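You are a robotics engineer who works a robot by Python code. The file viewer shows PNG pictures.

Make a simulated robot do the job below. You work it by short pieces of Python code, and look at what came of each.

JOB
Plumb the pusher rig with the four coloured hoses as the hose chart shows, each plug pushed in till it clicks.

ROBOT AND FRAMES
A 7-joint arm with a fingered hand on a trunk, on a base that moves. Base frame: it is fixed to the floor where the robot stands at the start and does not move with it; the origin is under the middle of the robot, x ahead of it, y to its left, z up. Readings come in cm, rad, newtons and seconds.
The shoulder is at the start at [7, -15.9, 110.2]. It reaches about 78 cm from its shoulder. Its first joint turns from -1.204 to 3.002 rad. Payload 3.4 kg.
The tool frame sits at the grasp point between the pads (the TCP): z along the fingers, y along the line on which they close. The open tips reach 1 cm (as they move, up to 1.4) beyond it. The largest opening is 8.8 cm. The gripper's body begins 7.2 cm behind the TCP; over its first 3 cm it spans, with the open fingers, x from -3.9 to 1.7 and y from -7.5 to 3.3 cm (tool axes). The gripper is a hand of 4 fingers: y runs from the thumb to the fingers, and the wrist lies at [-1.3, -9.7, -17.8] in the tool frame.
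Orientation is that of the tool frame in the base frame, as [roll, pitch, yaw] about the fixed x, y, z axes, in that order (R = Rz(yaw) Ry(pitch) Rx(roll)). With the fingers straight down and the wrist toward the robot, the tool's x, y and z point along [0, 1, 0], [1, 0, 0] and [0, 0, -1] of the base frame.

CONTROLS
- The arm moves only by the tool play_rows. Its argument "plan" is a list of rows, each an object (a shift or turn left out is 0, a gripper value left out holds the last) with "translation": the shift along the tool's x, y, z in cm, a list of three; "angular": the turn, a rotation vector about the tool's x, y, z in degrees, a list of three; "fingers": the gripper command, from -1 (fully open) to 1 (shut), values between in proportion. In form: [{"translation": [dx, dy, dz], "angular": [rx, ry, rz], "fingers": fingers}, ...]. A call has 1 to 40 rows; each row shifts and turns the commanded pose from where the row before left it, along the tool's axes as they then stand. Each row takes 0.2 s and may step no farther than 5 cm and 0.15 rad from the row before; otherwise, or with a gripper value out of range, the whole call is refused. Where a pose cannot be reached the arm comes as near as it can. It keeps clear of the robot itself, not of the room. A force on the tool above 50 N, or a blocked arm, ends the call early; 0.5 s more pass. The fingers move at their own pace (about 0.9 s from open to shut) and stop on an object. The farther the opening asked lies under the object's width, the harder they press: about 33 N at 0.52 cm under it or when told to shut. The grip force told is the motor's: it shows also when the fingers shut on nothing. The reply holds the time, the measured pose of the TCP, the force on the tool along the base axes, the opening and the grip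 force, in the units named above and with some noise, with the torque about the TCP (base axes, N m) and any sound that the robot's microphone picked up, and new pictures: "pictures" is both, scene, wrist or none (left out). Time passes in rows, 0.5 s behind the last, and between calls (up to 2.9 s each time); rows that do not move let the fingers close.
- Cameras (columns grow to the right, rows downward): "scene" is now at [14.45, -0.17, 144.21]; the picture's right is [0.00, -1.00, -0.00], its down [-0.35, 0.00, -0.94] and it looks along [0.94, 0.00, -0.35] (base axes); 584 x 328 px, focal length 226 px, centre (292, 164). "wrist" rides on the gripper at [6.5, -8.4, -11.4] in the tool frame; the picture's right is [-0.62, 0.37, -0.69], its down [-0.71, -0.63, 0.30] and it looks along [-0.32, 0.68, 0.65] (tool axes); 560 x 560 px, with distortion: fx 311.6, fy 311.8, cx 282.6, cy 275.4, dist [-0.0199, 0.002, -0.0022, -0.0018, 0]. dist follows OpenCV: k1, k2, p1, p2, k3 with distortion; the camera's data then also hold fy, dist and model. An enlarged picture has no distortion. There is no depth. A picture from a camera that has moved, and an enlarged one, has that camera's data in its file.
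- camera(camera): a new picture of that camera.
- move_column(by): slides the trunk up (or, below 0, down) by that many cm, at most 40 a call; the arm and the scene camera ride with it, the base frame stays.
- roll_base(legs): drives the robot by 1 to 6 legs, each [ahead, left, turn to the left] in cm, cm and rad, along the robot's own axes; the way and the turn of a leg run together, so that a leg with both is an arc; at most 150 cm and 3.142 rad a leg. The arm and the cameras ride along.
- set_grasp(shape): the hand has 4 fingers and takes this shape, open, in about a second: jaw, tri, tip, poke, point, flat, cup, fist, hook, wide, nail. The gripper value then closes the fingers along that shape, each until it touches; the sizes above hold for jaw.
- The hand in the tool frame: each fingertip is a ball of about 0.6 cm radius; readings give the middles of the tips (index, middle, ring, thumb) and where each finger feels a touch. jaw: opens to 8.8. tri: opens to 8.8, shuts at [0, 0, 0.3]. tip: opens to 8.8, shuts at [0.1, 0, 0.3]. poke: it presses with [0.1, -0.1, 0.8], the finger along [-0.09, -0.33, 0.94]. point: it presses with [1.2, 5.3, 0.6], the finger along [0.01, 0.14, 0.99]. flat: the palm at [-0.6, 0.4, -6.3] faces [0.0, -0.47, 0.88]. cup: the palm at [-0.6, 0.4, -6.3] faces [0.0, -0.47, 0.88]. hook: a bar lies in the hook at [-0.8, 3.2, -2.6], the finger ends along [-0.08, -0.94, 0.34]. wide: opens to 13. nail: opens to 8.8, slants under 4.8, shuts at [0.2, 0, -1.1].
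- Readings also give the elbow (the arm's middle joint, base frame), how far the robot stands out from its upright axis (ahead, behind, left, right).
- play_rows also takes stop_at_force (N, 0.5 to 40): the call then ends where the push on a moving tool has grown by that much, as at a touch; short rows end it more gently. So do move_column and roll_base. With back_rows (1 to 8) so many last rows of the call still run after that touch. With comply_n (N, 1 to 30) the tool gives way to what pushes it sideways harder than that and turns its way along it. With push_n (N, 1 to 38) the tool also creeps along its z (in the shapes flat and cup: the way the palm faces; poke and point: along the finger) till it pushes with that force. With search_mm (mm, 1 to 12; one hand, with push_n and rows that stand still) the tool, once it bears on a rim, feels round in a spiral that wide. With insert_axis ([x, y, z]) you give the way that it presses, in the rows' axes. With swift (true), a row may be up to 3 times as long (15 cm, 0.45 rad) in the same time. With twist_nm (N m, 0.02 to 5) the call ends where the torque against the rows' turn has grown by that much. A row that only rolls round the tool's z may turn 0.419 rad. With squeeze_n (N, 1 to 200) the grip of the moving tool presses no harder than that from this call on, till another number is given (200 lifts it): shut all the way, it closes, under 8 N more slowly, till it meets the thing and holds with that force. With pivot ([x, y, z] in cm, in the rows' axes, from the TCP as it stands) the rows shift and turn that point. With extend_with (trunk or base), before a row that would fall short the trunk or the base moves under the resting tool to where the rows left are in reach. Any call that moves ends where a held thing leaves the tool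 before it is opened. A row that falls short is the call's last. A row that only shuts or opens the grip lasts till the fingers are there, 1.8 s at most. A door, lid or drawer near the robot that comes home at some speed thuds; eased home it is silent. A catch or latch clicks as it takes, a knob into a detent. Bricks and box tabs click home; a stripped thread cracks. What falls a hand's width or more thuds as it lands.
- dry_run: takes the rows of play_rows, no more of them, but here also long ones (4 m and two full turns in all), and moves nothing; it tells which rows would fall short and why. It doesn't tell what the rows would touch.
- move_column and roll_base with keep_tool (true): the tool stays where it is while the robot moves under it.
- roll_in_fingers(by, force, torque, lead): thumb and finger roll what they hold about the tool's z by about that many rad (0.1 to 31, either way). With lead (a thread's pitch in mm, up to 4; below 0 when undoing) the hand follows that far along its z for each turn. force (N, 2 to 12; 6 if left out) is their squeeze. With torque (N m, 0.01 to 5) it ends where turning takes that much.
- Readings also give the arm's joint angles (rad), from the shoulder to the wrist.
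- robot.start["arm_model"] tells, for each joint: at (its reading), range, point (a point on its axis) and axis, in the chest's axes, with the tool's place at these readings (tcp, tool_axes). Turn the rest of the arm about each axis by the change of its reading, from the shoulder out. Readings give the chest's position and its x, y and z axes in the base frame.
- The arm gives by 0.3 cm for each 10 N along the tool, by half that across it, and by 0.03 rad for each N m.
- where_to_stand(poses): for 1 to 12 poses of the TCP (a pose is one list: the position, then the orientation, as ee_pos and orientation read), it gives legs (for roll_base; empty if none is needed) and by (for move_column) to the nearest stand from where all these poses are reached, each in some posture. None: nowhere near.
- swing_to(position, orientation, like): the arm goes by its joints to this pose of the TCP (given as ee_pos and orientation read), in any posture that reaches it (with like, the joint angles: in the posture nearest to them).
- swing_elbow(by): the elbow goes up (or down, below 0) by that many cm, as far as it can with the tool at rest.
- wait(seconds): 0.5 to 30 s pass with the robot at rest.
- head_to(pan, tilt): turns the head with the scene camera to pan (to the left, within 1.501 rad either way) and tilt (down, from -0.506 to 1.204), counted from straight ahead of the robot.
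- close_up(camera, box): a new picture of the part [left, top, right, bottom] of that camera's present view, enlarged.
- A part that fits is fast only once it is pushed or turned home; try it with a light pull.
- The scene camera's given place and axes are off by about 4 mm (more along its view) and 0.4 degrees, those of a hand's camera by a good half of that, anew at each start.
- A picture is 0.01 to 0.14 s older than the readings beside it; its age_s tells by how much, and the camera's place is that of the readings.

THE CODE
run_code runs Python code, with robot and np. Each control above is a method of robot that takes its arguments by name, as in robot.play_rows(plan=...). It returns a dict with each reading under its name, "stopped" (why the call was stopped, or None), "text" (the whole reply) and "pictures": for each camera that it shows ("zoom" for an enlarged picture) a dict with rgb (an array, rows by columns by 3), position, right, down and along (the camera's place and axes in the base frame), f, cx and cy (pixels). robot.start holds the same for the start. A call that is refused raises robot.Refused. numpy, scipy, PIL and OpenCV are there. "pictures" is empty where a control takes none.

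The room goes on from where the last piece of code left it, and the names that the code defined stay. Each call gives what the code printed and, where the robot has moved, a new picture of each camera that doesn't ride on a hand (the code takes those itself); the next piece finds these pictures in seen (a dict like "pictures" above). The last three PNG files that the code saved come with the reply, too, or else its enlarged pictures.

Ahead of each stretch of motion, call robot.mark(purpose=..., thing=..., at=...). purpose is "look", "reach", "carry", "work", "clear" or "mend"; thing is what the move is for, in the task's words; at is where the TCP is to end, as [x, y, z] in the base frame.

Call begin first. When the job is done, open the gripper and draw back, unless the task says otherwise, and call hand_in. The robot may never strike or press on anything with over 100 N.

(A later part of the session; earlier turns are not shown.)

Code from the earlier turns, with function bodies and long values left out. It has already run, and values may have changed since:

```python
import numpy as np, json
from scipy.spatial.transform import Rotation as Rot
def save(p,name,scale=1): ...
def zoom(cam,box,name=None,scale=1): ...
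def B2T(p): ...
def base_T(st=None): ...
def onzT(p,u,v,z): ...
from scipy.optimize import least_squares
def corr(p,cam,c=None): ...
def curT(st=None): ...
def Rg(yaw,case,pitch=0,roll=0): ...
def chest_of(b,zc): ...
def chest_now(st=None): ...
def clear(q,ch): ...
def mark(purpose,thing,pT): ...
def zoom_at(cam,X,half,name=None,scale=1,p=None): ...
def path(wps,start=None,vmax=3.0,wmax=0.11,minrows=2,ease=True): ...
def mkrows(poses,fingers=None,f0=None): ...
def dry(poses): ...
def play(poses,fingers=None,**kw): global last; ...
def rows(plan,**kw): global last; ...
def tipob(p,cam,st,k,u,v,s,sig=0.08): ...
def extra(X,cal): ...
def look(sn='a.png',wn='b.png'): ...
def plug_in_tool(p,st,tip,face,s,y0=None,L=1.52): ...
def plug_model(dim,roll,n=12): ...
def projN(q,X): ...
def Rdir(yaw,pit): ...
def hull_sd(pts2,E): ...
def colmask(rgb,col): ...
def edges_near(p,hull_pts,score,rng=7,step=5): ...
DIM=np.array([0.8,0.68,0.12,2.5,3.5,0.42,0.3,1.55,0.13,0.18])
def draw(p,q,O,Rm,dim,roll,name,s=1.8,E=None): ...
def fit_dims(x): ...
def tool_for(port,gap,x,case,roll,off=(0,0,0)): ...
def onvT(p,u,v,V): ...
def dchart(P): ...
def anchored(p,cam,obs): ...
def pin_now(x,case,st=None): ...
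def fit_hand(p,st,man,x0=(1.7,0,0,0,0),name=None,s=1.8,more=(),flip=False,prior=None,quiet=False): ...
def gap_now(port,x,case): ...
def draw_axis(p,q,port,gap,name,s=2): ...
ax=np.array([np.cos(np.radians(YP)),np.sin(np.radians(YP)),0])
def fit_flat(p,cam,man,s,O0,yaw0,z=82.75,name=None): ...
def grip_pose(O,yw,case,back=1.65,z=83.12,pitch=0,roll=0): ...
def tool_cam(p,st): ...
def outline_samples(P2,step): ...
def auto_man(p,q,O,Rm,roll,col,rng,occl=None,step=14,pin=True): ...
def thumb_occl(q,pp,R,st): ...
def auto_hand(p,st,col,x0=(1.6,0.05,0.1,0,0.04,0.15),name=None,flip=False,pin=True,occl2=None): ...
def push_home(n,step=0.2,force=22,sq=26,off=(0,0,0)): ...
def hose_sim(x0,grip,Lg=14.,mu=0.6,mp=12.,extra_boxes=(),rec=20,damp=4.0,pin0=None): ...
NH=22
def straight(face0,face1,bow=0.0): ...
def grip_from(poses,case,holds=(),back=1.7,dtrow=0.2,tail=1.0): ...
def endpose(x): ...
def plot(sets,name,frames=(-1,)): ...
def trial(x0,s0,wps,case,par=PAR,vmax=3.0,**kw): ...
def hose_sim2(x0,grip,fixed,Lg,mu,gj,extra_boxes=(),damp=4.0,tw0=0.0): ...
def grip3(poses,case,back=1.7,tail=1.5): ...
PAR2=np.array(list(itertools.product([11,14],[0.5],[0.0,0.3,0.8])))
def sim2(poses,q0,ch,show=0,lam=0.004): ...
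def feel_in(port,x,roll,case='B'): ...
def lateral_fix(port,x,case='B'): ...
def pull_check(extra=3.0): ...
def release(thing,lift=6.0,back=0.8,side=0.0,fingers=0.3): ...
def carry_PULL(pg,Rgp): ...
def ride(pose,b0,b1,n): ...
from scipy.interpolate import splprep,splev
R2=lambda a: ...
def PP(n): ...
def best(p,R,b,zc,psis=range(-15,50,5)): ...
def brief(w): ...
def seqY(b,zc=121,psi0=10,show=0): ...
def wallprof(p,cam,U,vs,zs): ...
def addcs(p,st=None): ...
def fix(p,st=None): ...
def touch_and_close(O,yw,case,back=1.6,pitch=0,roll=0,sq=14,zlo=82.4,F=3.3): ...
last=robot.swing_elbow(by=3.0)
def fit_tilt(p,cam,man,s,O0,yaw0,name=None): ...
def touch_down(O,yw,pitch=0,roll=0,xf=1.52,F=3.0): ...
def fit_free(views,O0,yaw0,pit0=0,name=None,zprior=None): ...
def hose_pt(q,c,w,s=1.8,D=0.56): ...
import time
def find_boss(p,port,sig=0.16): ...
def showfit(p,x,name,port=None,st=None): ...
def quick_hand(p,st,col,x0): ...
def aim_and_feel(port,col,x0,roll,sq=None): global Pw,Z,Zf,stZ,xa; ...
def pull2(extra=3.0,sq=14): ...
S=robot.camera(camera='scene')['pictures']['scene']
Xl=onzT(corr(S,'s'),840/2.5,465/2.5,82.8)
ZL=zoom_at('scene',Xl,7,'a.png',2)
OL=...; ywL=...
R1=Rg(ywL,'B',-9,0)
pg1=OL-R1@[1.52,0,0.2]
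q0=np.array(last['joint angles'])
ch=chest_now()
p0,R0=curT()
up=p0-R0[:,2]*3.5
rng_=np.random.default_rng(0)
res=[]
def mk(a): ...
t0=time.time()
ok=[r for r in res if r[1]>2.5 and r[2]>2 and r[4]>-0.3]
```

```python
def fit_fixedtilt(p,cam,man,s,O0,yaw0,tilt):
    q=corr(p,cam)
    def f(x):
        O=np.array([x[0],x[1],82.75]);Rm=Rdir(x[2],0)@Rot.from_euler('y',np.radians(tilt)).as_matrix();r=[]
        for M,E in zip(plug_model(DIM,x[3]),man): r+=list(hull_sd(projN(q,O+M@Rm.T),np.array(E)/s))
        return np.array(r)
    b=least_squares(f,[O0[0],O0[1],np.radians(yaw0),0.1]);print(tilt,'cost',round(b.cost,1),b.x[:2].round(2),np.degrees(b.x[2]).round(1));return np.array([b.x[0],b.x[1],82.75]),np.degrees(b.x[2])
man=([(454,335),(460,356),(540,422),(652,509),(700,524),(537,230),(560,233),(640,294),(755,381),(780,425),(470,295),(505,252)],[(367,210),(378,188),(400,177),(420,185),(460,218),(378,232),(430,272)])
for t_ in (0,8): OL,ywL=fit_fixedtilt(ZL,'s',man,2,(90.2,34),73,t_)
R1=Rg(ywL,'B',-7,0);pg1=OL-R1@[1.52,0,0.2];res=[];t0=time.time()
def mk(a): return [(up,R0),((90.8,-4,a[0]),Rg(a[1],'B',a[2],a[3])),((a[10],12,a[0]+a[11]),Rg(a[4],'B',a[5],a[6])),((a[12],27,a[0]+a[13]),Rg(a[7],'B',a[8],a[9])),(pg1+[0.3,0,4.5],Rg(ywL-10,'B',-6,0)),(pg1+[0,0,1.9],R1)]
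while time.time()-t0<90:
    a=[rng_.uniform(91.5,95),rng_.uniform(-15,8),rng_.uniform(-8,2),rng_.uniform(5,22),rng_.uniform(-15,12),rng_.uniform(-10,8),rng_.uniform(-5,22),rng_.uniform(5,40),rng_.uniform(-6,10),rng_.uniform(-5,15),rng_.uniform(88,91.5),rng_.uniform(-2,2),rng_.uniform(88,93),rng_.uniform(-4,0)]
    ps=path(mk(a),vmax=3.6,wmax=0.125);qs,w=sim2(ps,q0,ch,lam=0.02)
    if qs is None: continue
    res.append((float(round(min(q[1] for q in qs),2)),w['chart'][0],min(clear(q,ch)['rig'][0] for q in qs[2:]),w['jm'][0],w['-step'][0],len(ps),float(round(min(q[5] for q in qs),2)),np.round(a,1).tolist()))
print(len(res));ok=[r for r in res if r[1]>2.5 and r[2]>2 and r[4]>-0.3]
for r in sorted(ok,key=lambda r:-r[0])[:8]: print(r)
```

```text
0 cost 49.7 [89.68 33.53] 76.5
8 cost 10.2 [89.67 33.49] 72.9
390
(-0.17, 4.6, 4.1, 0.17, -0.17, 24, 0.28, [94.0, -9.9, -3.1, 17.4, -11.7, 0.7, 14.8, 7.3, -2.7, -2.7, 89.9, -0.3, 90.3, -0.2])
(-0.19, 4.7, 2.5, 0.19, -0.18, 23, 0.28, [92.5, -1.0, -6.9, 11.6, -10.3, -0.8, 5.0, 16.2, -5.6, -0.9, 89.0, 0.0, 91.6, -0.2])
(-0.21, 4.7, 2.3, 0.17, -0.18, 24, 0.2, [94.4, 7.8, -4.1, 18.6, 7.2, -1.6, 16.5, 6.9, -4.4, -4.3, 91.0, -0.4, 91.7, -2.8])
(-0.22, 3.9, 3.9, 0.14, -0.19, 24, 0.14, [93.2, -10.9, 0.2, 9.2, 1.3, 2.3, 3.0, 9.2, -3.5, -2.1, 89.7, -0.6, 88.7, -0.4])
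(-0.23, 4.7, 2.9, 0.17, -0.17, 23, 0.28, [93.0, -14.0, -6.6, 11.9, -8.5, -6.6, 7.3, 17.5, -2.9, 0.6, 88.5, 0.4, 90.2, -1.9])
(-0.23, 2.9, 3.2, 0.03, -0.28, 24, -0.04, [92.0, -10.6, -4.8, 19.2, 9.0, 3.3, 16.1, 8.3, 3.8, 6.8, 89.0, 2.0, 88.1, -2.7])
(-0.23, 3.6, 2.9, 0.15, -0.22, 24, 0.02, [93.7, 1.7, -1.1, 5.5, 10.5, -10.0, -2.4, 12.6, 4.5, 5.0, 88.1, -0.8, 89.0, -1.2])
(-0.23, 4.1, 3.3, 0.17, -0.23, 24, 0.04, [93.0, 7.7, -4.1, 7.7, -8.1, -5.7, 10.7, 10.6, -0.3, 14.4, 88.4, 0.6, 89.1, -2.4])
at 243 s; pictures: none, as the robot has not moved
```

```python
a=[93.5,-3,-5,15,-5,-1,10,8,-3,-2,90,0,90.5,-0.5]
ps=[(p0,R0)]*2+path(mk(a),vmax=3.6,wmax=0.125);qs,w=sim2(ps,q0,ch,lam=0.02);print(len(ps),brief(w),'q2',[round(float(q[1]),2) for q in qs],'min q6',min(q[5] for q in qs).round(2));d=dry(ps)
if min(q[1] for q in qs)>-0.25 and 'every row' in d['text']:
    mark('reach','yellow hose, second plug',pg1)
    play(ps,fingers=0.28)
    Z=zoom('wrist',[150,240,350,440],'a.png',1.8);addcs(Z);S,W=look('b.png',None)
    ZS=zoom_at('scene',(PP('A')+PP('B'))/2,16,'c.png',2)
```

```text
26 {'chart': (4.7, 'fore', 2), 'rig': (1.2, 'hand4', 0), 'head': (9.2, 'upper', 13), 'jm': (0.18, 4, 10), '-step': (-0.17, '', 22)} q2 [0.91, 0.91, 0.87, 0.83, 0.75, 0.64, 0.55, 0.44, 0.32, 0.21, 0.11, 0.04, -0.06, -0.11, -0.14, -0.17, -0.18, -0.19, -0.19, -0.19, -0.19, -0.19, -0.17, -0.16, -0.14, -0.12] min q6 0.28
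dry: every row is in reach
t 249.3 stopped None TCP [89.65 32.15 85.18] x [ 0.298  0.947 -0.121] z [-0.04  -0.114 -0.993]
 F(T) [-0.1  1.   0.8] M [-0.02 -0.02  0.02] open 3.14 grip 0.0 tips [[0.69, 2.22, 0.37], [-0.85, 2.23, 0.42], [-2.2, -0.61, -4.54], [-0.09, -2.33, 0.31]]
 q [ 2.075 -0.148  0.227  2.178  1.154  0.81  -0.131] psi 8.9 base [49.34 28.06  0.5 ] chest z 121.28 {'chart': (19.1, 'upper'), 'rig': (8.9, 'hand2'), 'wall': (36.0, 'hand9'), 'head': (12.3, 'upper'), 'chest': (6.6, 'upper')}
  * joints allow a turn about the tool's z of : [5.061, -1.745]
at 249 s; pictures: scene, a.png, b.png, c.png
```

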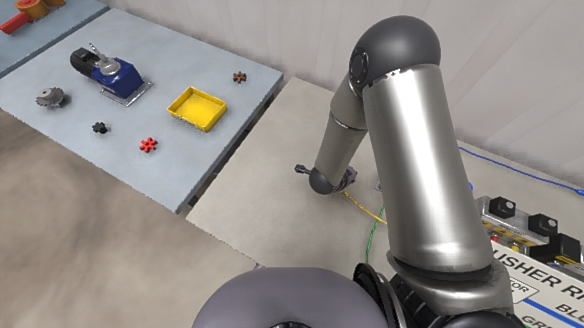

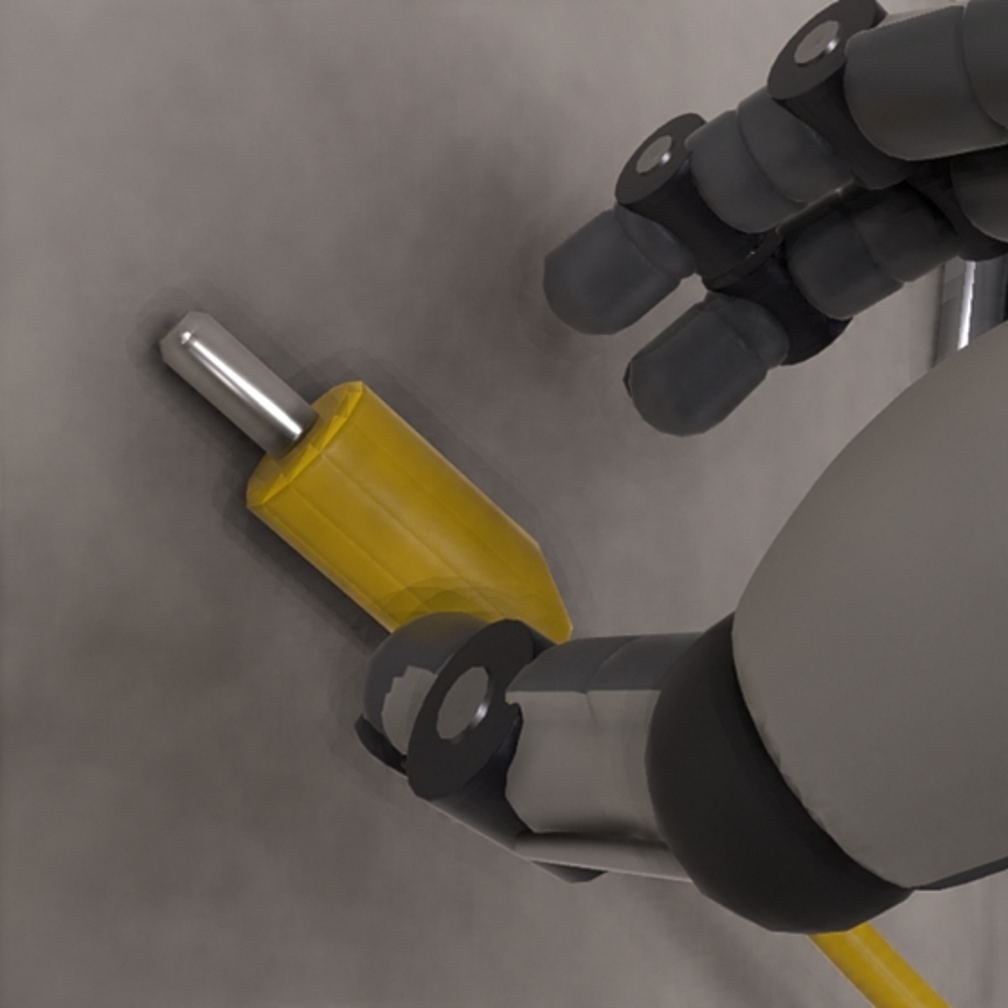

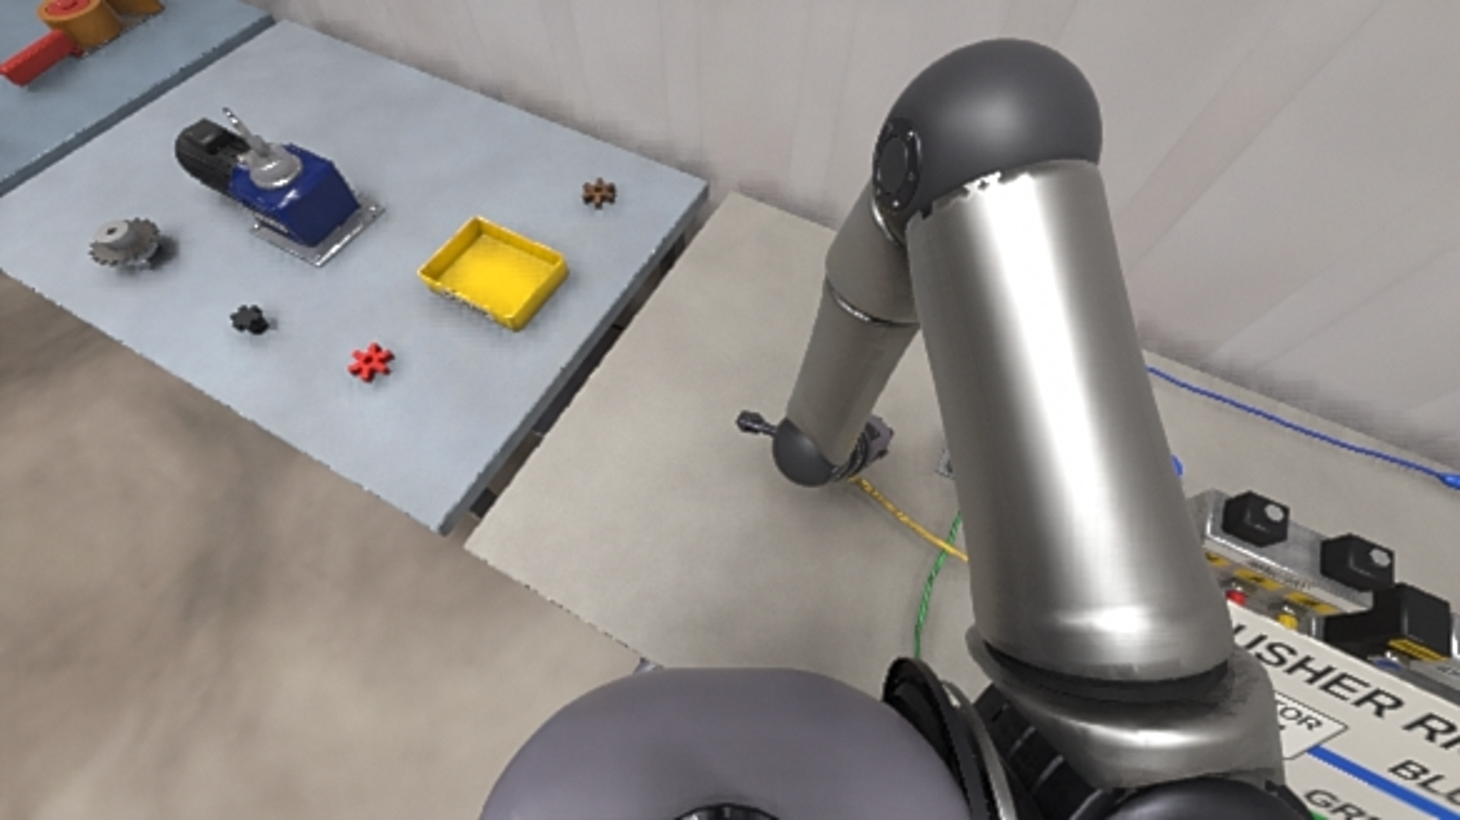

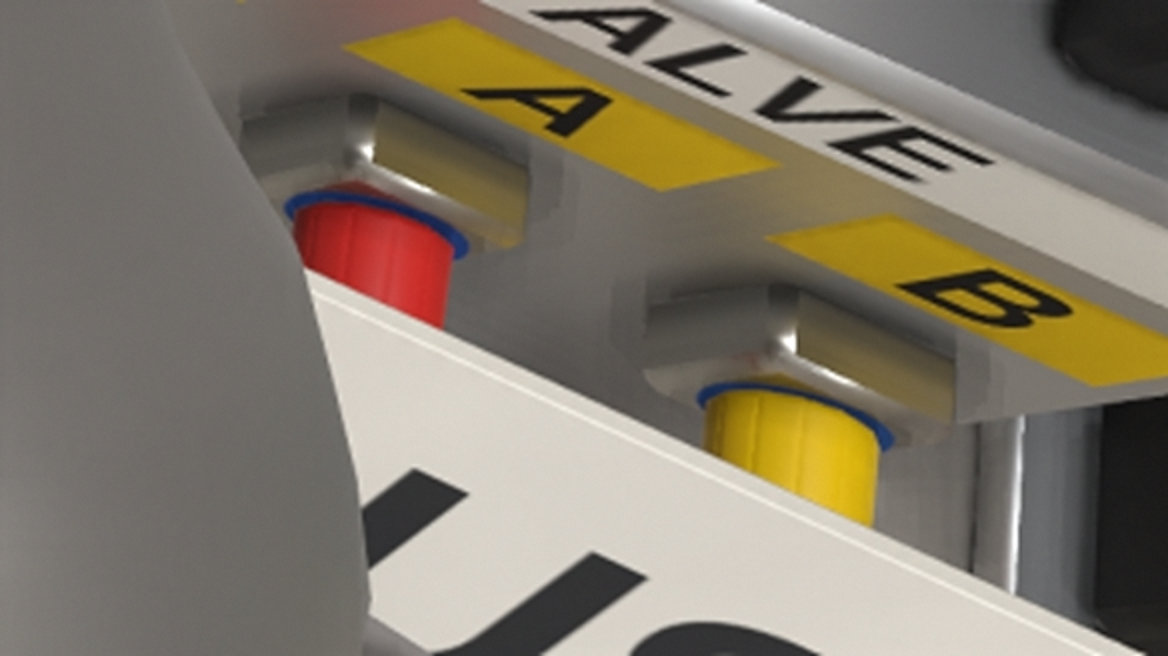

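```python
sl=[(247,490),(249,508),(300,552),(350,596),(386,628),(345,383),(361,382),(410,426),(480,488),(538,542),(556,585),(572,625),(258,466),(322,397)]
pn=[(159,345),(164,361),(210,401),(260,446),(191,312),(208,315),(250,352),(305,401),(172,327)]
OL2,ywL2,tilt=fit_tilt(fix(Z),'w',(sl,pn),1.8,OL,ywL)
R1=Rg(ywL2,'B',-tilt+1,0);pg1=OL2-R1@[1.52,0,0.2]
d2=Rdir(np.radians(ywL2),0)[:,0]
ctrl=np.array([OL2-3.4*d2+[0,0,0.5],(87,24,85),(85.6,18,86.6),(84.5,10,86.6),(84.3,3,86.6),(84.3,-3,86.6),(84.8,-9.5,87.1),(87,-14,87),(90.9,-15.18,86.95)])
tck,_=splprep(ctrl.T,s=0);Pp=np.array(splev(np.linspace(0,1,400),tck)).T;sL=np.r_[0,np.cumsum(np.linalg.norm(np.diff(Pp,axis=0),axis=1))];print('len',sL[-1])
mid=np.array([np.interp(np.linspace(0,sL[-1],NH+1),sL,Pp[:,k]) for k in range(3)]).T;xh=np.vstack([OL2,mid,PP('B')])
q1=np.array(last['joint angles']);ch=chest_now();b0=base_T();xP=np.array([1.55,-0.08,0.22,0.0,0.02,0.2])
def curv(o):
    e=o[:,:,1:]-o[:,:,:-1];t=e/np.linalg.norm(e,axis=-1,keepdims=True);return np.degrees(np.arccos(np.clip((t[:,:,0]*t[:,:,1]).sum(-1),-1,1)))
RED=[([84,-10.6,85.5],[94,-9.4,86.7])]
# direct
wD=[(pg1+[0,-0.5,5],R1),((90.5,22,96),Rg(30,'B',-3,3)),((91,8,96),Rg(0,'B',-6,8)),((91,-8,94),Rg(-15,'B',-4,10)),((90.5,-26,91.5),Rg(-15,'B',-3,12)),((90.3,-26.5,89.5),Rg(-6,'B',-2,13)),tool_for('PUSH',2.4,xP,'B',14,(0,0,0.1))]
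psD=path(wD,start=(pg1,R1),vmax=2.8);qs,w=sim2(psD,q1,ch,lam=0.02);print('direct',len(psD),brief(w))
oD=hose_sim2(xh,grip3([(pg1,R1)]+psD,'B'),(PP('B'),ax),PAR2[:,0],PAR2[:,1],PAR2[:,2]);print(curv(oD)[:,1].round().tolist())
# base roll
L,RL=np.array([95.5,27,105.]),Rg(22,'B',3,6)
ps2=path([(pg1+[0.3,-0.3,5],R1),(L,RL)],start=(pg1,R1));qs2,w=sim2(ps2,q1,ch,lam=0.02);print('lift',brief(w))
b1=np.array([52,-3,np.radians(6)]);rd=ride(ps2[-1],b0,b1,15);print(rd[-1][0].round(1))
ps3=path([((93,-36,102),Rg(-15,'B',-2,8)),((90.8,-33,94),Rg(-8,'B',-3,12)),((90.3,-26,89.7),Rg(0,'B',-2,14)),tool_for('PUSH',2.4,xP,'B',14,(0,0,0.1))],start=rd[-1],vmax=2.6)
qs3,w=sim2(ps3+[tool_for('PUSH',g,xP,'B',14) for g in (1,-0.3)],qs2[-1],chest_of(b1,121.1),lam=0.02);print('after roll',brief(w))
oR=hose_sim2(xh,grip3([(pg1,R1)]+ps2+[ps2[-1]]*3+rd+[rd[-1]]*3+ps3,'B'),(PP('B'),ax),PAR2[:,0],PAR2[:,1],PAR2[:,2]);print(curv(oR)[:,1].round().tolist())
plot([oD[-1],oR[-1]],'a.png')
```

```text
cost 3.2 face [89.69 33.74 82.75] yaw 70.8 nose down 13.5 dir [ 0.32   0.918 -0.234]
len 50.285828990944395
direct 30 {'chart': (2.1, 'fore', 29), 'rig': (2.9, 'cam', 29), 'head': (11.1, 'upper', 6), 'jm': (0.08, 1, 24), '-step': (-0.19, '', 0)}
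twist deg [-339. -330.   73. -338. -237. -213.]
[7.0, 5.0, 8.0, 9.0, 10.0, 10.0, 10.0, 9.0, 9.0, 9.0, 9.0, 9.0, 9.0, 9.0, 8.0, 8.0, 8.0, 8.0, 7.0, 7.0, 8.0, 9.0, 8.0, 11.0, 9.0, 9.0, 10.0, 9.0, 9.0, 8.0, 4.0, 4.0, 4.0, 4.0, 4.0, 4.0, 4.0, 4.0, 4.0]
lift {'chart': (19.0, 'upper', 0), 'rig': (6.5, 'hand9', 7), 'head': (10.4, 'upper', 7), 'jm': (0.26, 2, 0), '-step': (-0.2, '', 0)}
[ 94.3 -21.6 105. ]
after roll {'chart': (2.8, 'fore', 14), 'rig': (1.2, 'hand9', 16), 'head': (11.5, 'upper', 0), 'jm': (0.16, 1, 3), '-step': (-0.1, '', 1)}
twist deg [-279. -268. -234. -289. -280. -209.]
[7.0, 5.0, 8.0, 9.0, 10.0, 11.0, 12.0, 12.0, 13.0, 13.0, 13.0, 13.0, 13.0, 13.0, 13.0, 13.0, 12.0, 11.0, 9.0, 9.0, 9.0, 10.0, 10.0, 9.0, 9.0, 9.0, 10.0, 12.0, 13.0, 13.0, 4.0, 6.0, 6.0, 6.0, 7.0, 7.0, 9.0, 9.0, 9.0, 9.0, 4.0, 9.0, 4.0, 10.0, 9.0, 13.0, 13.0, 13.0, 12.0, 12.0, 12.0, 12.0, 12.0, 12.0, 12.0, 12.0, 12.0]
at 249 s; pictures: a.png
```

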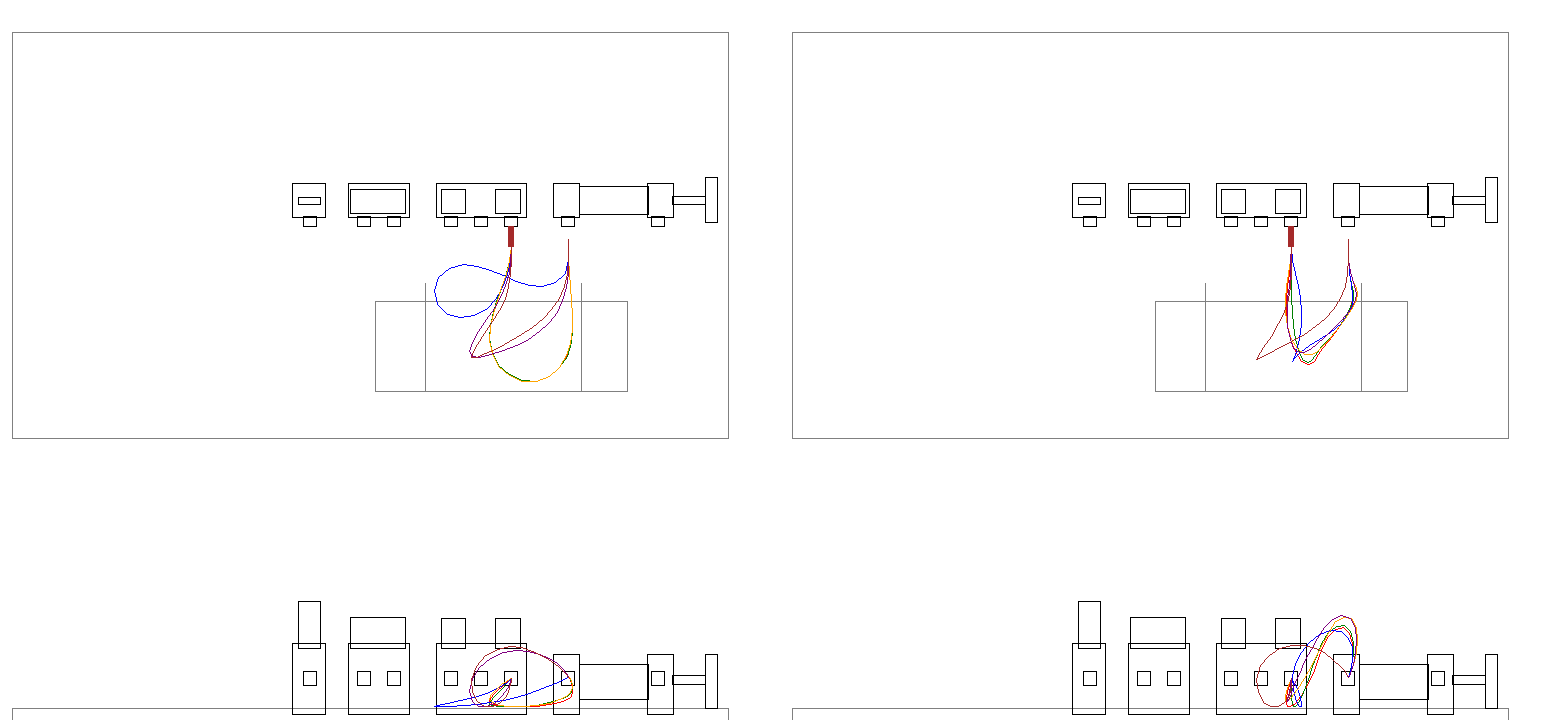

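```python
oo={}
for k,vo in (('a',-33),('b',-38)):
    wD=[(pg1+[0,-0.5,5],R1),((90.8,22,96),Rg(30,'B',-3,3)),((91.5,8,96.5),Rg(0,'B',-6,7)),((91.5,-8,94.5),Rg(-18,'B',-4,8)),((91.2,-24,93),Rg(-22,'B',-2,10)),((91,vo,93),Rg(-18,'B',-2,11)),((90.5,-27,90),Rg(-4,'B',-2,13)),tool_for('PUSH',2.4,xP,'B',14,(0,0,0.1))]
    psD=path(wD,start=(pg1,R1),vmax=3.0);qs,w=sim2(psD,q1,ch,lam=0.02,show=3 if k=='b' else 0);print(k,len(psD),brief(w),'rig',min(clear(q,ch)['rig'] for q in qs))
    oo[k]=hose_sim2(xh,grip3([(pg1,R1)]+psD,'B'),(PP('B'),ax),PAR2[:,0],PAR2[:,1],PAR2[:,2],extra_boxes=[([78,-12,82],[94,-8.5,86.5])]);print(curv(oo[k])[:,1].round().tolist())
plot([oo['a'][-1],oo['b'][-1]],'a.png');plot([oo['b'][20],oo['b'][26]],'b.png')
```

```text
a 32 {'chart': (2.1, 'fore', 31), 'rig': (2.9, 'cam', 31), 'head': (11.0, 'upper', 5), 'jm': (0.08, 1, 26), '-step': (-0.2, '', 0)} rig (2.9, 'cam')
twist deg [  13.    6.    5. -282. -270. -210.]
[7.0, 6.0, 9.0, 9.0, 10.0, 10.0, 10.0, 10.0, 11.0, 11.0, 10.0, 10.0, 10.0, 10.0, 10.0, 9.0, 9.0, 8.0, 8.0, 8.0, 9.0, 9.0, 9.0, 11.0, 15.0, 25.0, 49.0, 58.0, 62.0, 63.0, 51.0, 39.0, 34.0, 33.0, 33.0, 33.0, 33.0, 33.0, 33.0, 33.0, 33.0]
   2 [89.3 31.5 89.5] [ 2.2  -0.04  0.32  2.21  1.43  0.9  -0.39] psi 15 jm (0.3, 4) chart (19.1, 'upper') rig (8.4, 'hand9')
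   5 [89.9 27.8 93.8] [ 2.38  0.11  0.27  2.3   1.6   0.91 -0.37] psi 16 jm (0.21, 4) chart (19.1, 'upper') rig (5.5, 'hand9')
   8 [90.8 22.4 96. ] [ 2.52  0.26  0.11  2.36  1.68  0.87 -0.32] psi 16 jm (0.15, 4) chart (14.2, 'hand2') rig (3.5, 'hand9')
   11 [91.3 14.5 96.4] [ 2.63  0.42 -0.17  2.34  1.78  0.84 -0.42] psi 16 jm (0.18, 4) chart (8.8, 'hand2') rig (3.5, 'hand9')
   14 [91.5  5.5 96.4] [ 2.75  0.54 -0.5   2.24  1.86  0.81 -0.58] psi 14 jm (0.22, 1) chart (6.6, 'hand3') rig (4.1, 'hand8')
   17 [91.5 -3.2 95.2] [ 2.75  0.62 -0.76  2.09  1.93  0.69 -0.73] psi 7 jm (0.22, 1) chart (6.9, 'hand3') rig (4.1, 'hand8')
   20 [ 91.5 -11.8  94. ] [ 2.75  0.74 -0.96  1.87  2.08  0.62 -0.96] psi 3 jm (0.22, 1) chart (7.2, 'hand3') rig (3.7, 'hand4')
   23 [ 91.3 -20.5  93.1] [ 2.79  0.92 -1.12  1.58  2.24  0.61 -1.27] psi 1 jm (0.17, 1) chart (7.0, 'hand5') rig (3.2, 'hand4')
   26 [ 91.1 -30.5  93. ] [ 2.87  1.16 -1.25  1.11  2.48  0.71 -1.71] psi 1 jm (0.1, 1) chart (6.6, 'hand5') rig (5.3, 'hand8')
Traceback (most recent call last):
  File "code152", line 4, in <module>
    psD=path(wD,start=(pg1,R1),vmax=3.0);qs,w=sim2(psD,q1,ch,lam=0.02,show=3 if k=='b' else 0);print(k,len(psD),brief(w),'rig',min(clear(q,ch)['rig'] for q in qs))
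                                                                                                                                                               ^^
TypeError: 'NoneType' object is not iterable
at 249 s; pictures: none, as the robot has not moved
```

```python
oo={}
for k,(uh,zh,yw_) in {'a':(95,102,-25),'b':(96,104,-32)}.items():
    wD=[(pg1+[0.3,-0.3,5],R1),((92.3,26,99),Rg(32,'B',-2,2)),((uh,11,zh+1),Rg(0,'B',-4,2)),((uh,-8,zh+1),Rg(yw_,'B',-4,3)),((uh-1,-25,zh-3),Rg(yw_,'B',-3,6)),((91.5,-31,93.5),Rg(-16,'B',-2,11)),((90.5,-26.5,89.7),Rg(-4,'B',-2,13)),tool_for('PUSH',2.4,xP,'B',14,(0,0,0.1))]
    psD=path(wD,start=(pg1,R1),vmax=3.2,wmax=0.12);qs,w=sim2(psD,q1,ch,lam=0.02,show=3 if k=='a' else 0);print(k,len(psD),brief(w))
    if qs is None: continue
    oo[k]=hose_sim2(xh,grip3([(pg1,R1)]+psD,'B'),(PP('B'),ax),PAR2[:,0],PAR2[:,1],PAR2[:,2]);print(curv(oo[k])[:,1].round().tolist())
plot([o[-1] for o in oo.values()],'a.png');plot([oo['a'][20],oo['a'][27]],'b.png')
```

```text
2 [89.8 31.7 90.3] [ 2.23 -0.03  0.32  2.21  1.47  0.9  -0.42] psi 15 jm (0.31, 4) chart (19.1, 'upper') rig (8.6, 'hand9')
   5 [91.2 28.9 96.2] [ 2.43  0.17  0.31  2.26  1.69  0.98 -0.43] psi 19 jm (0.25, 4) chart (19.1, 'upper') rig (5.9, 'hand9')
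   8 [ 92.8  24.1 100. ] [ 2.59  0.36  0.2   2.26  1.84  1.08 -0.44] psi 23 jm (0.25, 4) chart (16.2, 'hand2') rig (3.5, 'hand9')
   11 [ 94.8  14.5 102.7] [ 2.79  0.53 -0.09  2.2   1.92  1.18 -0.56] psi 26 jm (0.18, 1) chart (11.5, 'hand2') rig (5.2, 'hand8')
   14 [ 95.   5. 103.] [ 2.91  0.58 -0.42  2.11  1.96  1.14 -0.66] psi 23 jm (0.06, 1) chart (10.2, 'hand7') rig (7.6, 'hand8')
   17 [ 95.   -4.6 103. ] [ 2.88  0.56 -0.72  1.92  2.12  1.02 -0.86] psi 12 jm (0.09, 1) chart (10.0, 'hand2') rig (7.8, 'hand8')
   20 [ 94.9 -14.1 102.4] [ 2.86  0.68 -0.94  1.69  2.21  0.95 -1.1 ] psi 8 jm (0.11, 1) chart (9.6, 'hand2') rig (7.2, 'hand8')
   23 [ 94.2 -23.3  99.7] [ 2.81  0.88 -1.09  1.39  2.33  0.86 -1.38] psi 3 jm (0.15, 1) chart (8.6, 'hand2') rig (6.3, 'hand8')
   26 [ 91.8 -30.9  94.2] [ 2.89  1.15 -1.26  1.09  2.5   0.72 -1.79] psi 1 jm (0.08, 1) chart (6.9, 'hand3') rig (6.1, 'hand8')
   29 [ 90.4 -25.5  88.4] [ 2.8   1.12 -1.25  1.38  2.51  0.37 -1.92] psi -3 jm (0.17, 1) chart (2.8, 'fore') rig (3.9, 'hand9')
   30 [ 90.4 -24.8  87.3] [ 2.78  1.13 -1.23  1.4   2.49  0.33 -1.91] psi -3 jm (0.19, 1) chart (2.1, 'fore') rig (2.9, 'cam')
a 31 {'chart': (2.1, 'fore', 30), 'rig': (2.9, 'cam', 30), 'head': (10.9, 'upper', 5), 'jm': (0.06, 1, 14), '-step': (-0.2, '', 0)}
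twist deg [-313. -314. -265. -315. -261. -176.]
[7.0, 5.0, 8.0, 9.0, 10.0, 11.0, 11.0, 12.0, 12.0, 12.0, 12.0, 12.0, 11.0, 11.0, 11.0, 10.0, 10.0, 10.0, 9.0, 9.0, 10.0, 9.0, 10.0, 10.0, 11.0, 12.0, 10.0, 5.0, 7.0, 7.0, 1.0, 1.0, 1.0, 1.0, 1.0, 1.0, 1.0, 1.0, 1.0, 1.0]
b 32 {'chart': (2.1, 'fore', 31), 'rig': (2.9, 'cam', 31), 'head': (11.0, 'upper', 4), 'jm': (0.04, 1, 15), '-step': (-0.2, '', 0)}
twist deg [-292. -281. -246. -338. -261. -184.]
[7.0, 5.0, 8.0, 9.0, 10.0, 10.0, 11.0, 12.0, 12.0, 12.0, 13.0, 13.0, 13.0, 12.0, 12.0, 12.0, 11.0, 11.0, 10.0, 10.0, 10.0, 10.0, 10.0, 11.0, 11.0, 11.0, 7.0, 3.0, 3.0, 7.0, 9.0, 10.0, 10.0, 9.0, 9.0, 9.0, 9.0, 9.0, 9.0, 9.0, 9.0]
at 249 s; pictures: a.png, b.png
```

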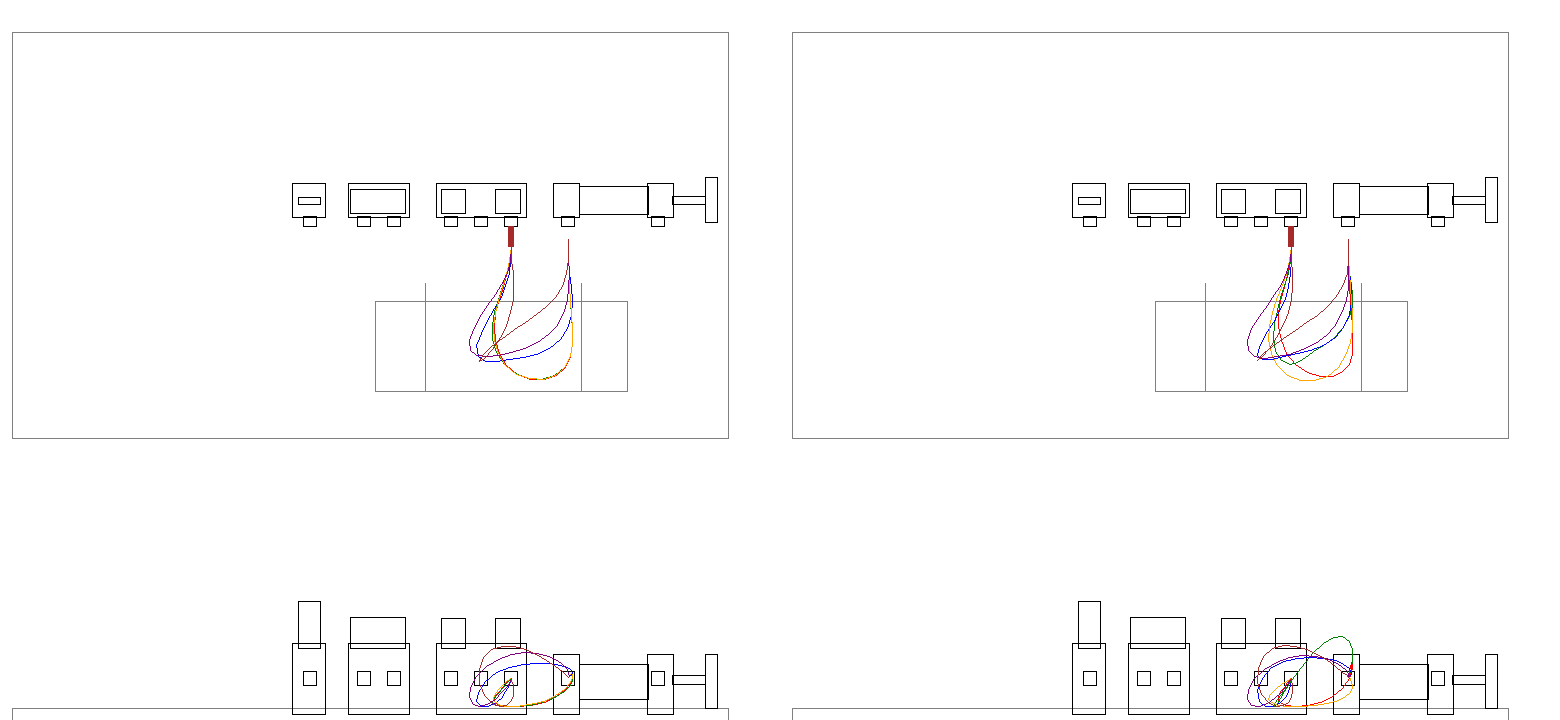

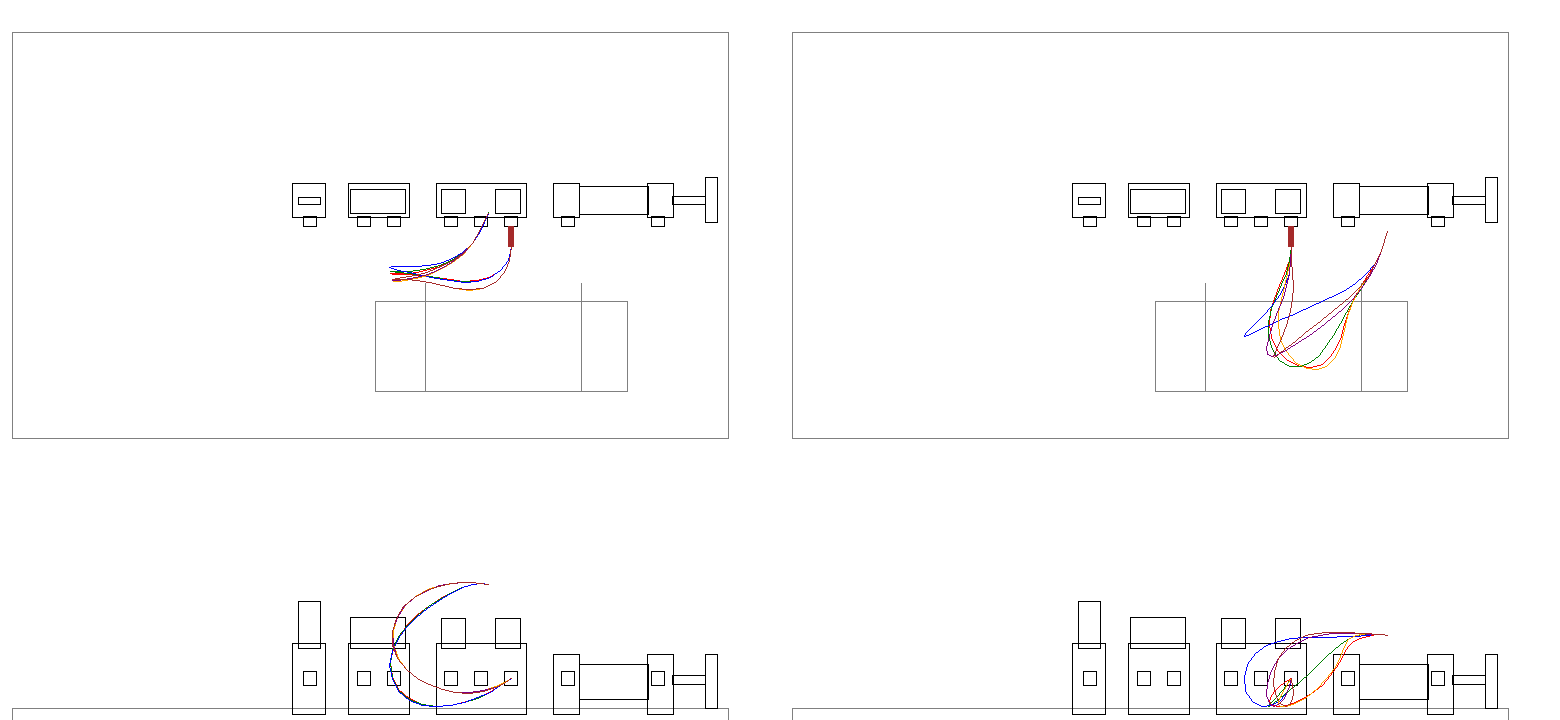

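```python
print(touch_down(OL2,ywL2,pitch=-12,xf=1.58))
Z=zoom('wrist',[150,220,310,380]);addcs(Z);xg=auto_hand(fix(Z),last,'yellow',x0=(1.52,0,0.2,0,0,0.15),name='a.png')
```

```text
aim [89.22 32.31 83.27]
t 251.6 stopped stopped in row 8: the force on the tool changed by as much as was asked; the commanded pose now lies on the row's line, as far along as the tool got TCP [89.1  32.07 83.27] x [ 0.324  0.923 -0.209] z [-0.064 -0.199 -0.978]
 F(T) [-0.1 -0.4  1.8] M [-0.01 -0.01 -0.01] open 3.14 grip 0.0 tips [[0.69, 2.22, 0.37], [-0.85, 2.23, 0.42], [-2.2, -0.61, -4.54], [-0.09, -2.33, 0.31]]
 q [ 1.983 -0.129  0.271  2.079  1.299  0.894 -0.286] psi 14.0 base [49.34 28.06  0.5 ] chest z 121.14 {'chart': (18.6, 'upper'), 'rig': (9.5, 'hand9'), 'wall': (36.3, 'hand9'), 'head': (13.1, 'upper'), 'chest': (6.7, 'upper')}
  * touch : [[1.12, 2.35, 1.07], None, None, None]
  * joints allow a turn about the tool's z of : [4.887, -4.887]
  * stopped in row 8 : the force on the tool changed by as much as was asked; the commanded pose now lies on the row's line, as far along as the tool got
-0.004129991638833985
auto 26 32 cost 6.8 face [ 1.63 -0.04  0.2 ] yaw,pitch,roll [-0.8 -0.1  2.2] tip [ 3.23 -0.07  0.21]
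at 252 s; pictures: scene, a.png
```

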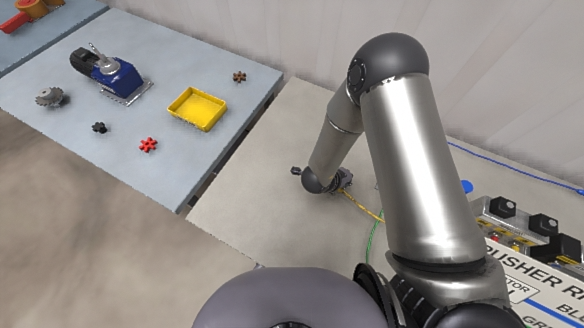

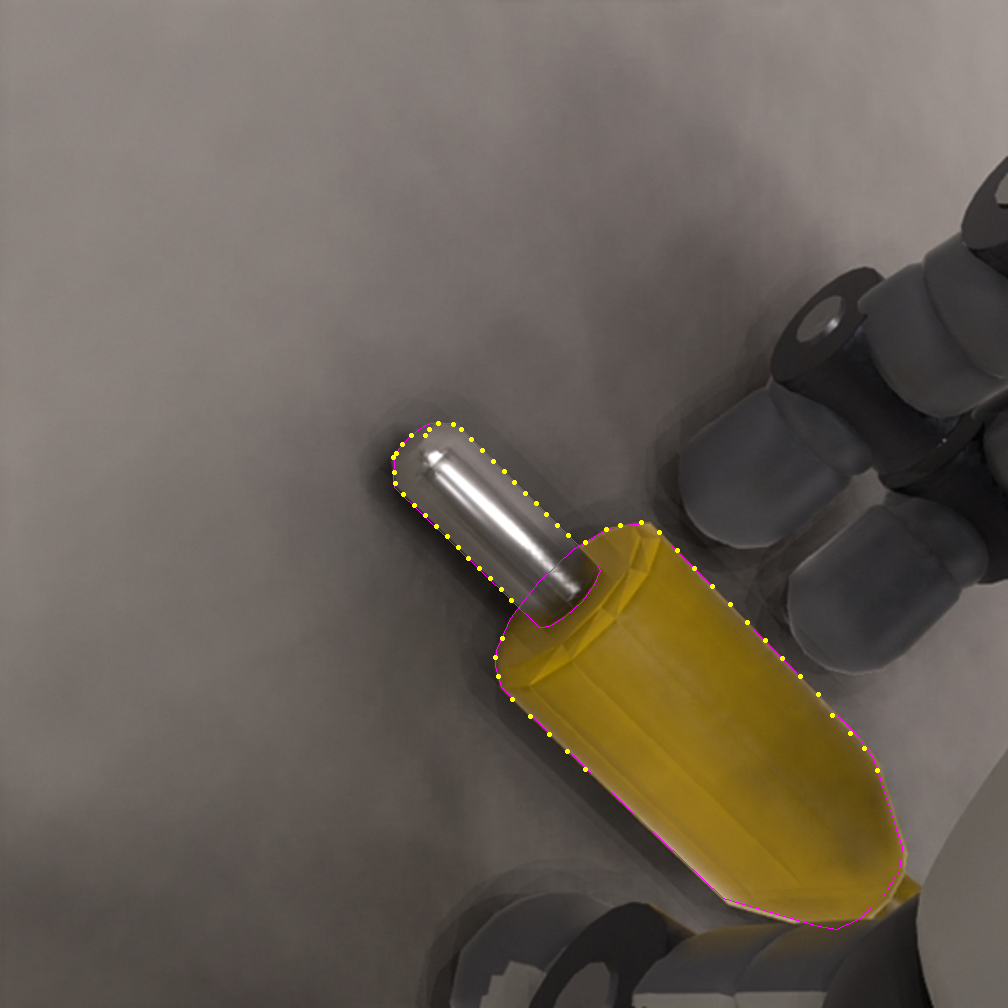

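```python
rows([{'translation':[0.05,0,0.03],'fingers':0.55},{'fingers':1.0},{'fingers':1.0}],squeeze_n=23)
Z=zoom('wrist',[150,220,310,380]);addcs(Z);r=quick_hand(fix(Z),last,'yellow',xg);xg=r[0];print(r[1:]);showfit(fix(Z),xg,'a.png')
```

```text
t 253.1 stopped None TCP [89.11 32.25 82.93] x [ 0.324  0.923 -0.209] z [-0.064 -0.199 -0.978]
 F(T) [-0.5 -0.1  0.8] M [ 0.01 -0.02  0.  ] open 1.34 grip 22.8 tips [[0.6, 1.15, 0.28], [-0.88, 1.1, 0.2], [-2.06, -0.47, -5.4], [0.19, -0.99, 0.12]]
 q [ 1.979 -0.131  0.271  2.077  1.299  0.894 -0.284] psi 14.0 base [49.34 28.06  0.5 ] chest z 121.15 {'chart': (18.6, 'upper'), 'rig': (9.5, 'hand9'), 'wall': (36.4, 'hand9'), 'head': (13.1, 'upper'), 'chest': (6.7, 'upper')}
  * mean force : [0.16, -0.22, 0.42]
  * touch : [[0.69, 0.91, 0.19], [-0.77, 0.83, 0.15], None, [0.0, -0.69, 0.18]]
  * joints allow a turn about the tool's z of : [4.887, -4.887]
(28, 32, np.float64(8.039927882594206))
in hand [ 1.66  0.1  -0.03] yaw,pitch,roll [ 0.2 -1.1  7.1] tip [3.26 0.1  0.  ]
at 253 s; pictures: scene, a.png
```

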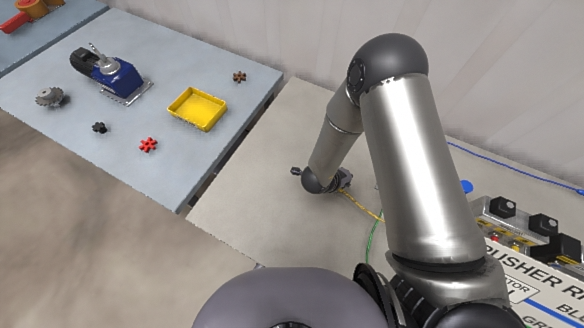

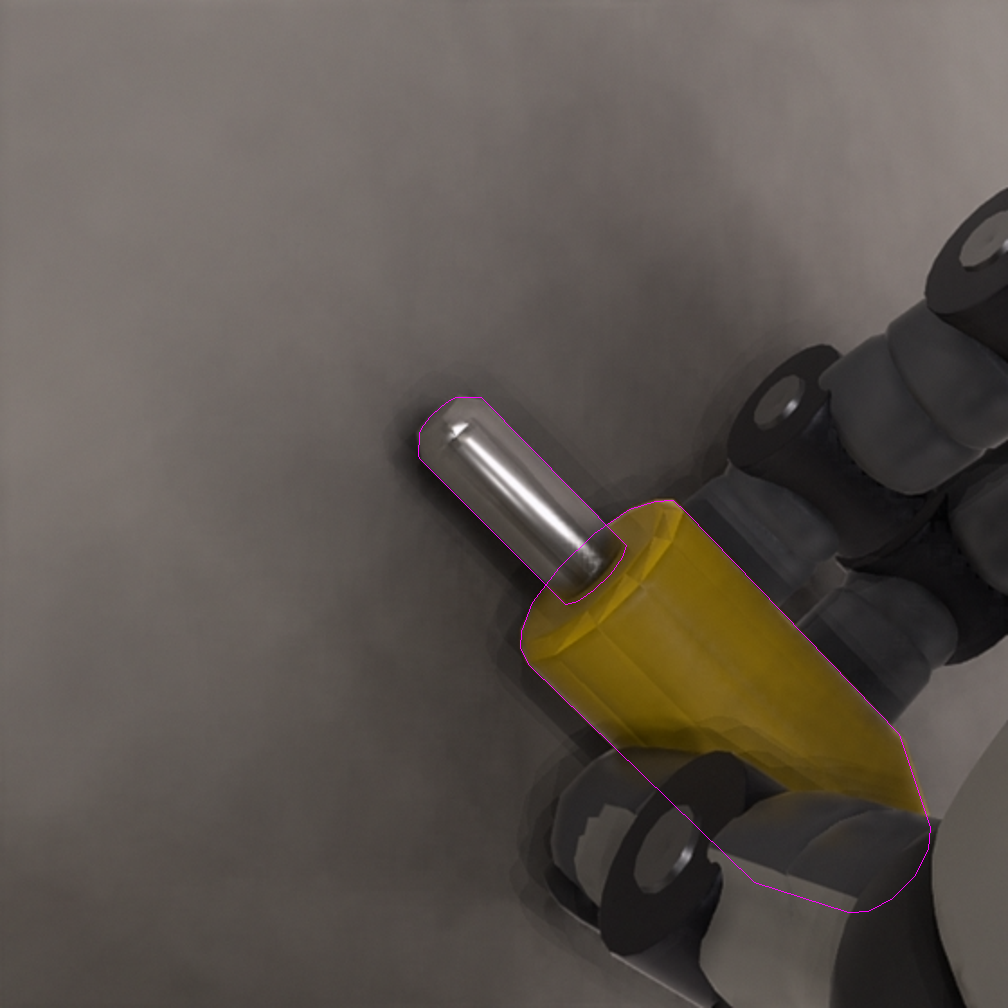

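```python
def clipx(x,lo=0.0,hi=6.0):
    x=np.array(x,float);tip=x[:3]+1.6*Rdir(x[3],x[4])[:,0];x[4]=np.clip(x[4],np.radians(lo),np.radians(hi));x[:3]=tip-1.6*Rdir(x[3],x[4])[:,0];return x
p0,R0=curT();q1=np.array(last['joint angles']);ch=chest_now();roll=14;xP=clipx(xg,1.5)
wD=[(p0+[0.3,-0.3,5],R0),((92,26,99),Rg(32,'B',-2,2)),((94.3,11,102.7),Rg(-2,'B',-4,2)),((95,-8,102.5),Rg(-26,'B',-4,3)),((94,-24,99),Rg(-25,'B',-3,6)),((91.5,-30,93.5),Rg(-16,'B',-2,11)),((90.5,-26.3,89.7),Rg(-4,'B',-2,13)),tool_for('PUSH',2.4,xP,'B',roll,(0,0,0.1))]
psD=path(wD,vmax=2.8,wmax=0.11);qs,w=sim2(psD,q1,ch,lam=0.02);print(len(psD),brief(w));d=dry(psD)
if 'every row' in d['text'] and w['chart'][0]>1.7 and len(psD)<=40:
    mark('carry','yellow hose, second plug',tool_for('PUSH',0,xP,'B',roll)[0])
    play(psD)
    Z=zoom('wrist',[150,220,310,380]);W=robot.camera(camera='wrist')['pictures']['wrist'];addcs(Z);Zf=fix(Z)
    r=quick_hand(Zf,last,'yellow',xg);xa=r[0];print(r[1:])
    e=0.5*(B2T(Z['position'])-B2T(Zf['position']));Pw=find_boss(Zf,PP('PUSH')-e);print((Pw-PP('PUSH')).round(2),e.round(2))
    showfit(Zf,xa,'a.png',Pw);save(W,'b.png',1.6)
```

```text
34 {'chart': (2.1, 'fore', 33), 'rig': (2.7, 'cam', 33), 'head': (11.5, 'upper', 4), 'jm': (0.04, 1, 16), '-step': (-0.15, '', 28)}
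dry: every row is in reach
t 260.4 stopped None TCP [ 90.41 -24.86  87.26] x [ 1.     0.015 -0.022] z [-0.025  0.248 -0.969]
 F(T) [-0.1 -0.2  0.2] M [ 0.01 -0.01 -0.02] open 0.36 grip 10.6 tips [[0.66, 0.56, 0.33], [-0.69, 0.25, 0.1], [-2.1, -0.33, -5.42], [0.12, 0.08, -0.05]]
 q [ 2.813  1.124 -1.246  1.415  2.449  0.333 -1.892] psi -2.0 base [49.34 28.06  0.5 ] chest z 121.06 {'chart': (2.1, 'fore'), 'rig': (2.9, 'cam'), 'wall': (30.9, 'cam'), 'head': (14.0, 'upper'), 'chest': (15.7, 'upper')}
  * touch : [[1.23, 1.85, -5.28], None, None, [-0.22, -1.41, -3.69]]
  * joints allow a turn about the tool's z of : [0.873, -0.175]
(1, 12, np.float64(22.76929506813169))
[-0.05  0.1  -0.02] [-0.03  0.    0.02]
in hand [ 1.15  0.42 -0.85] yaw,pitch,roll [10.2 46.7  3.5] tip [ 2.23  0.62 -2.02]
at 261 s; pictures: scene, a.png, b.png
```

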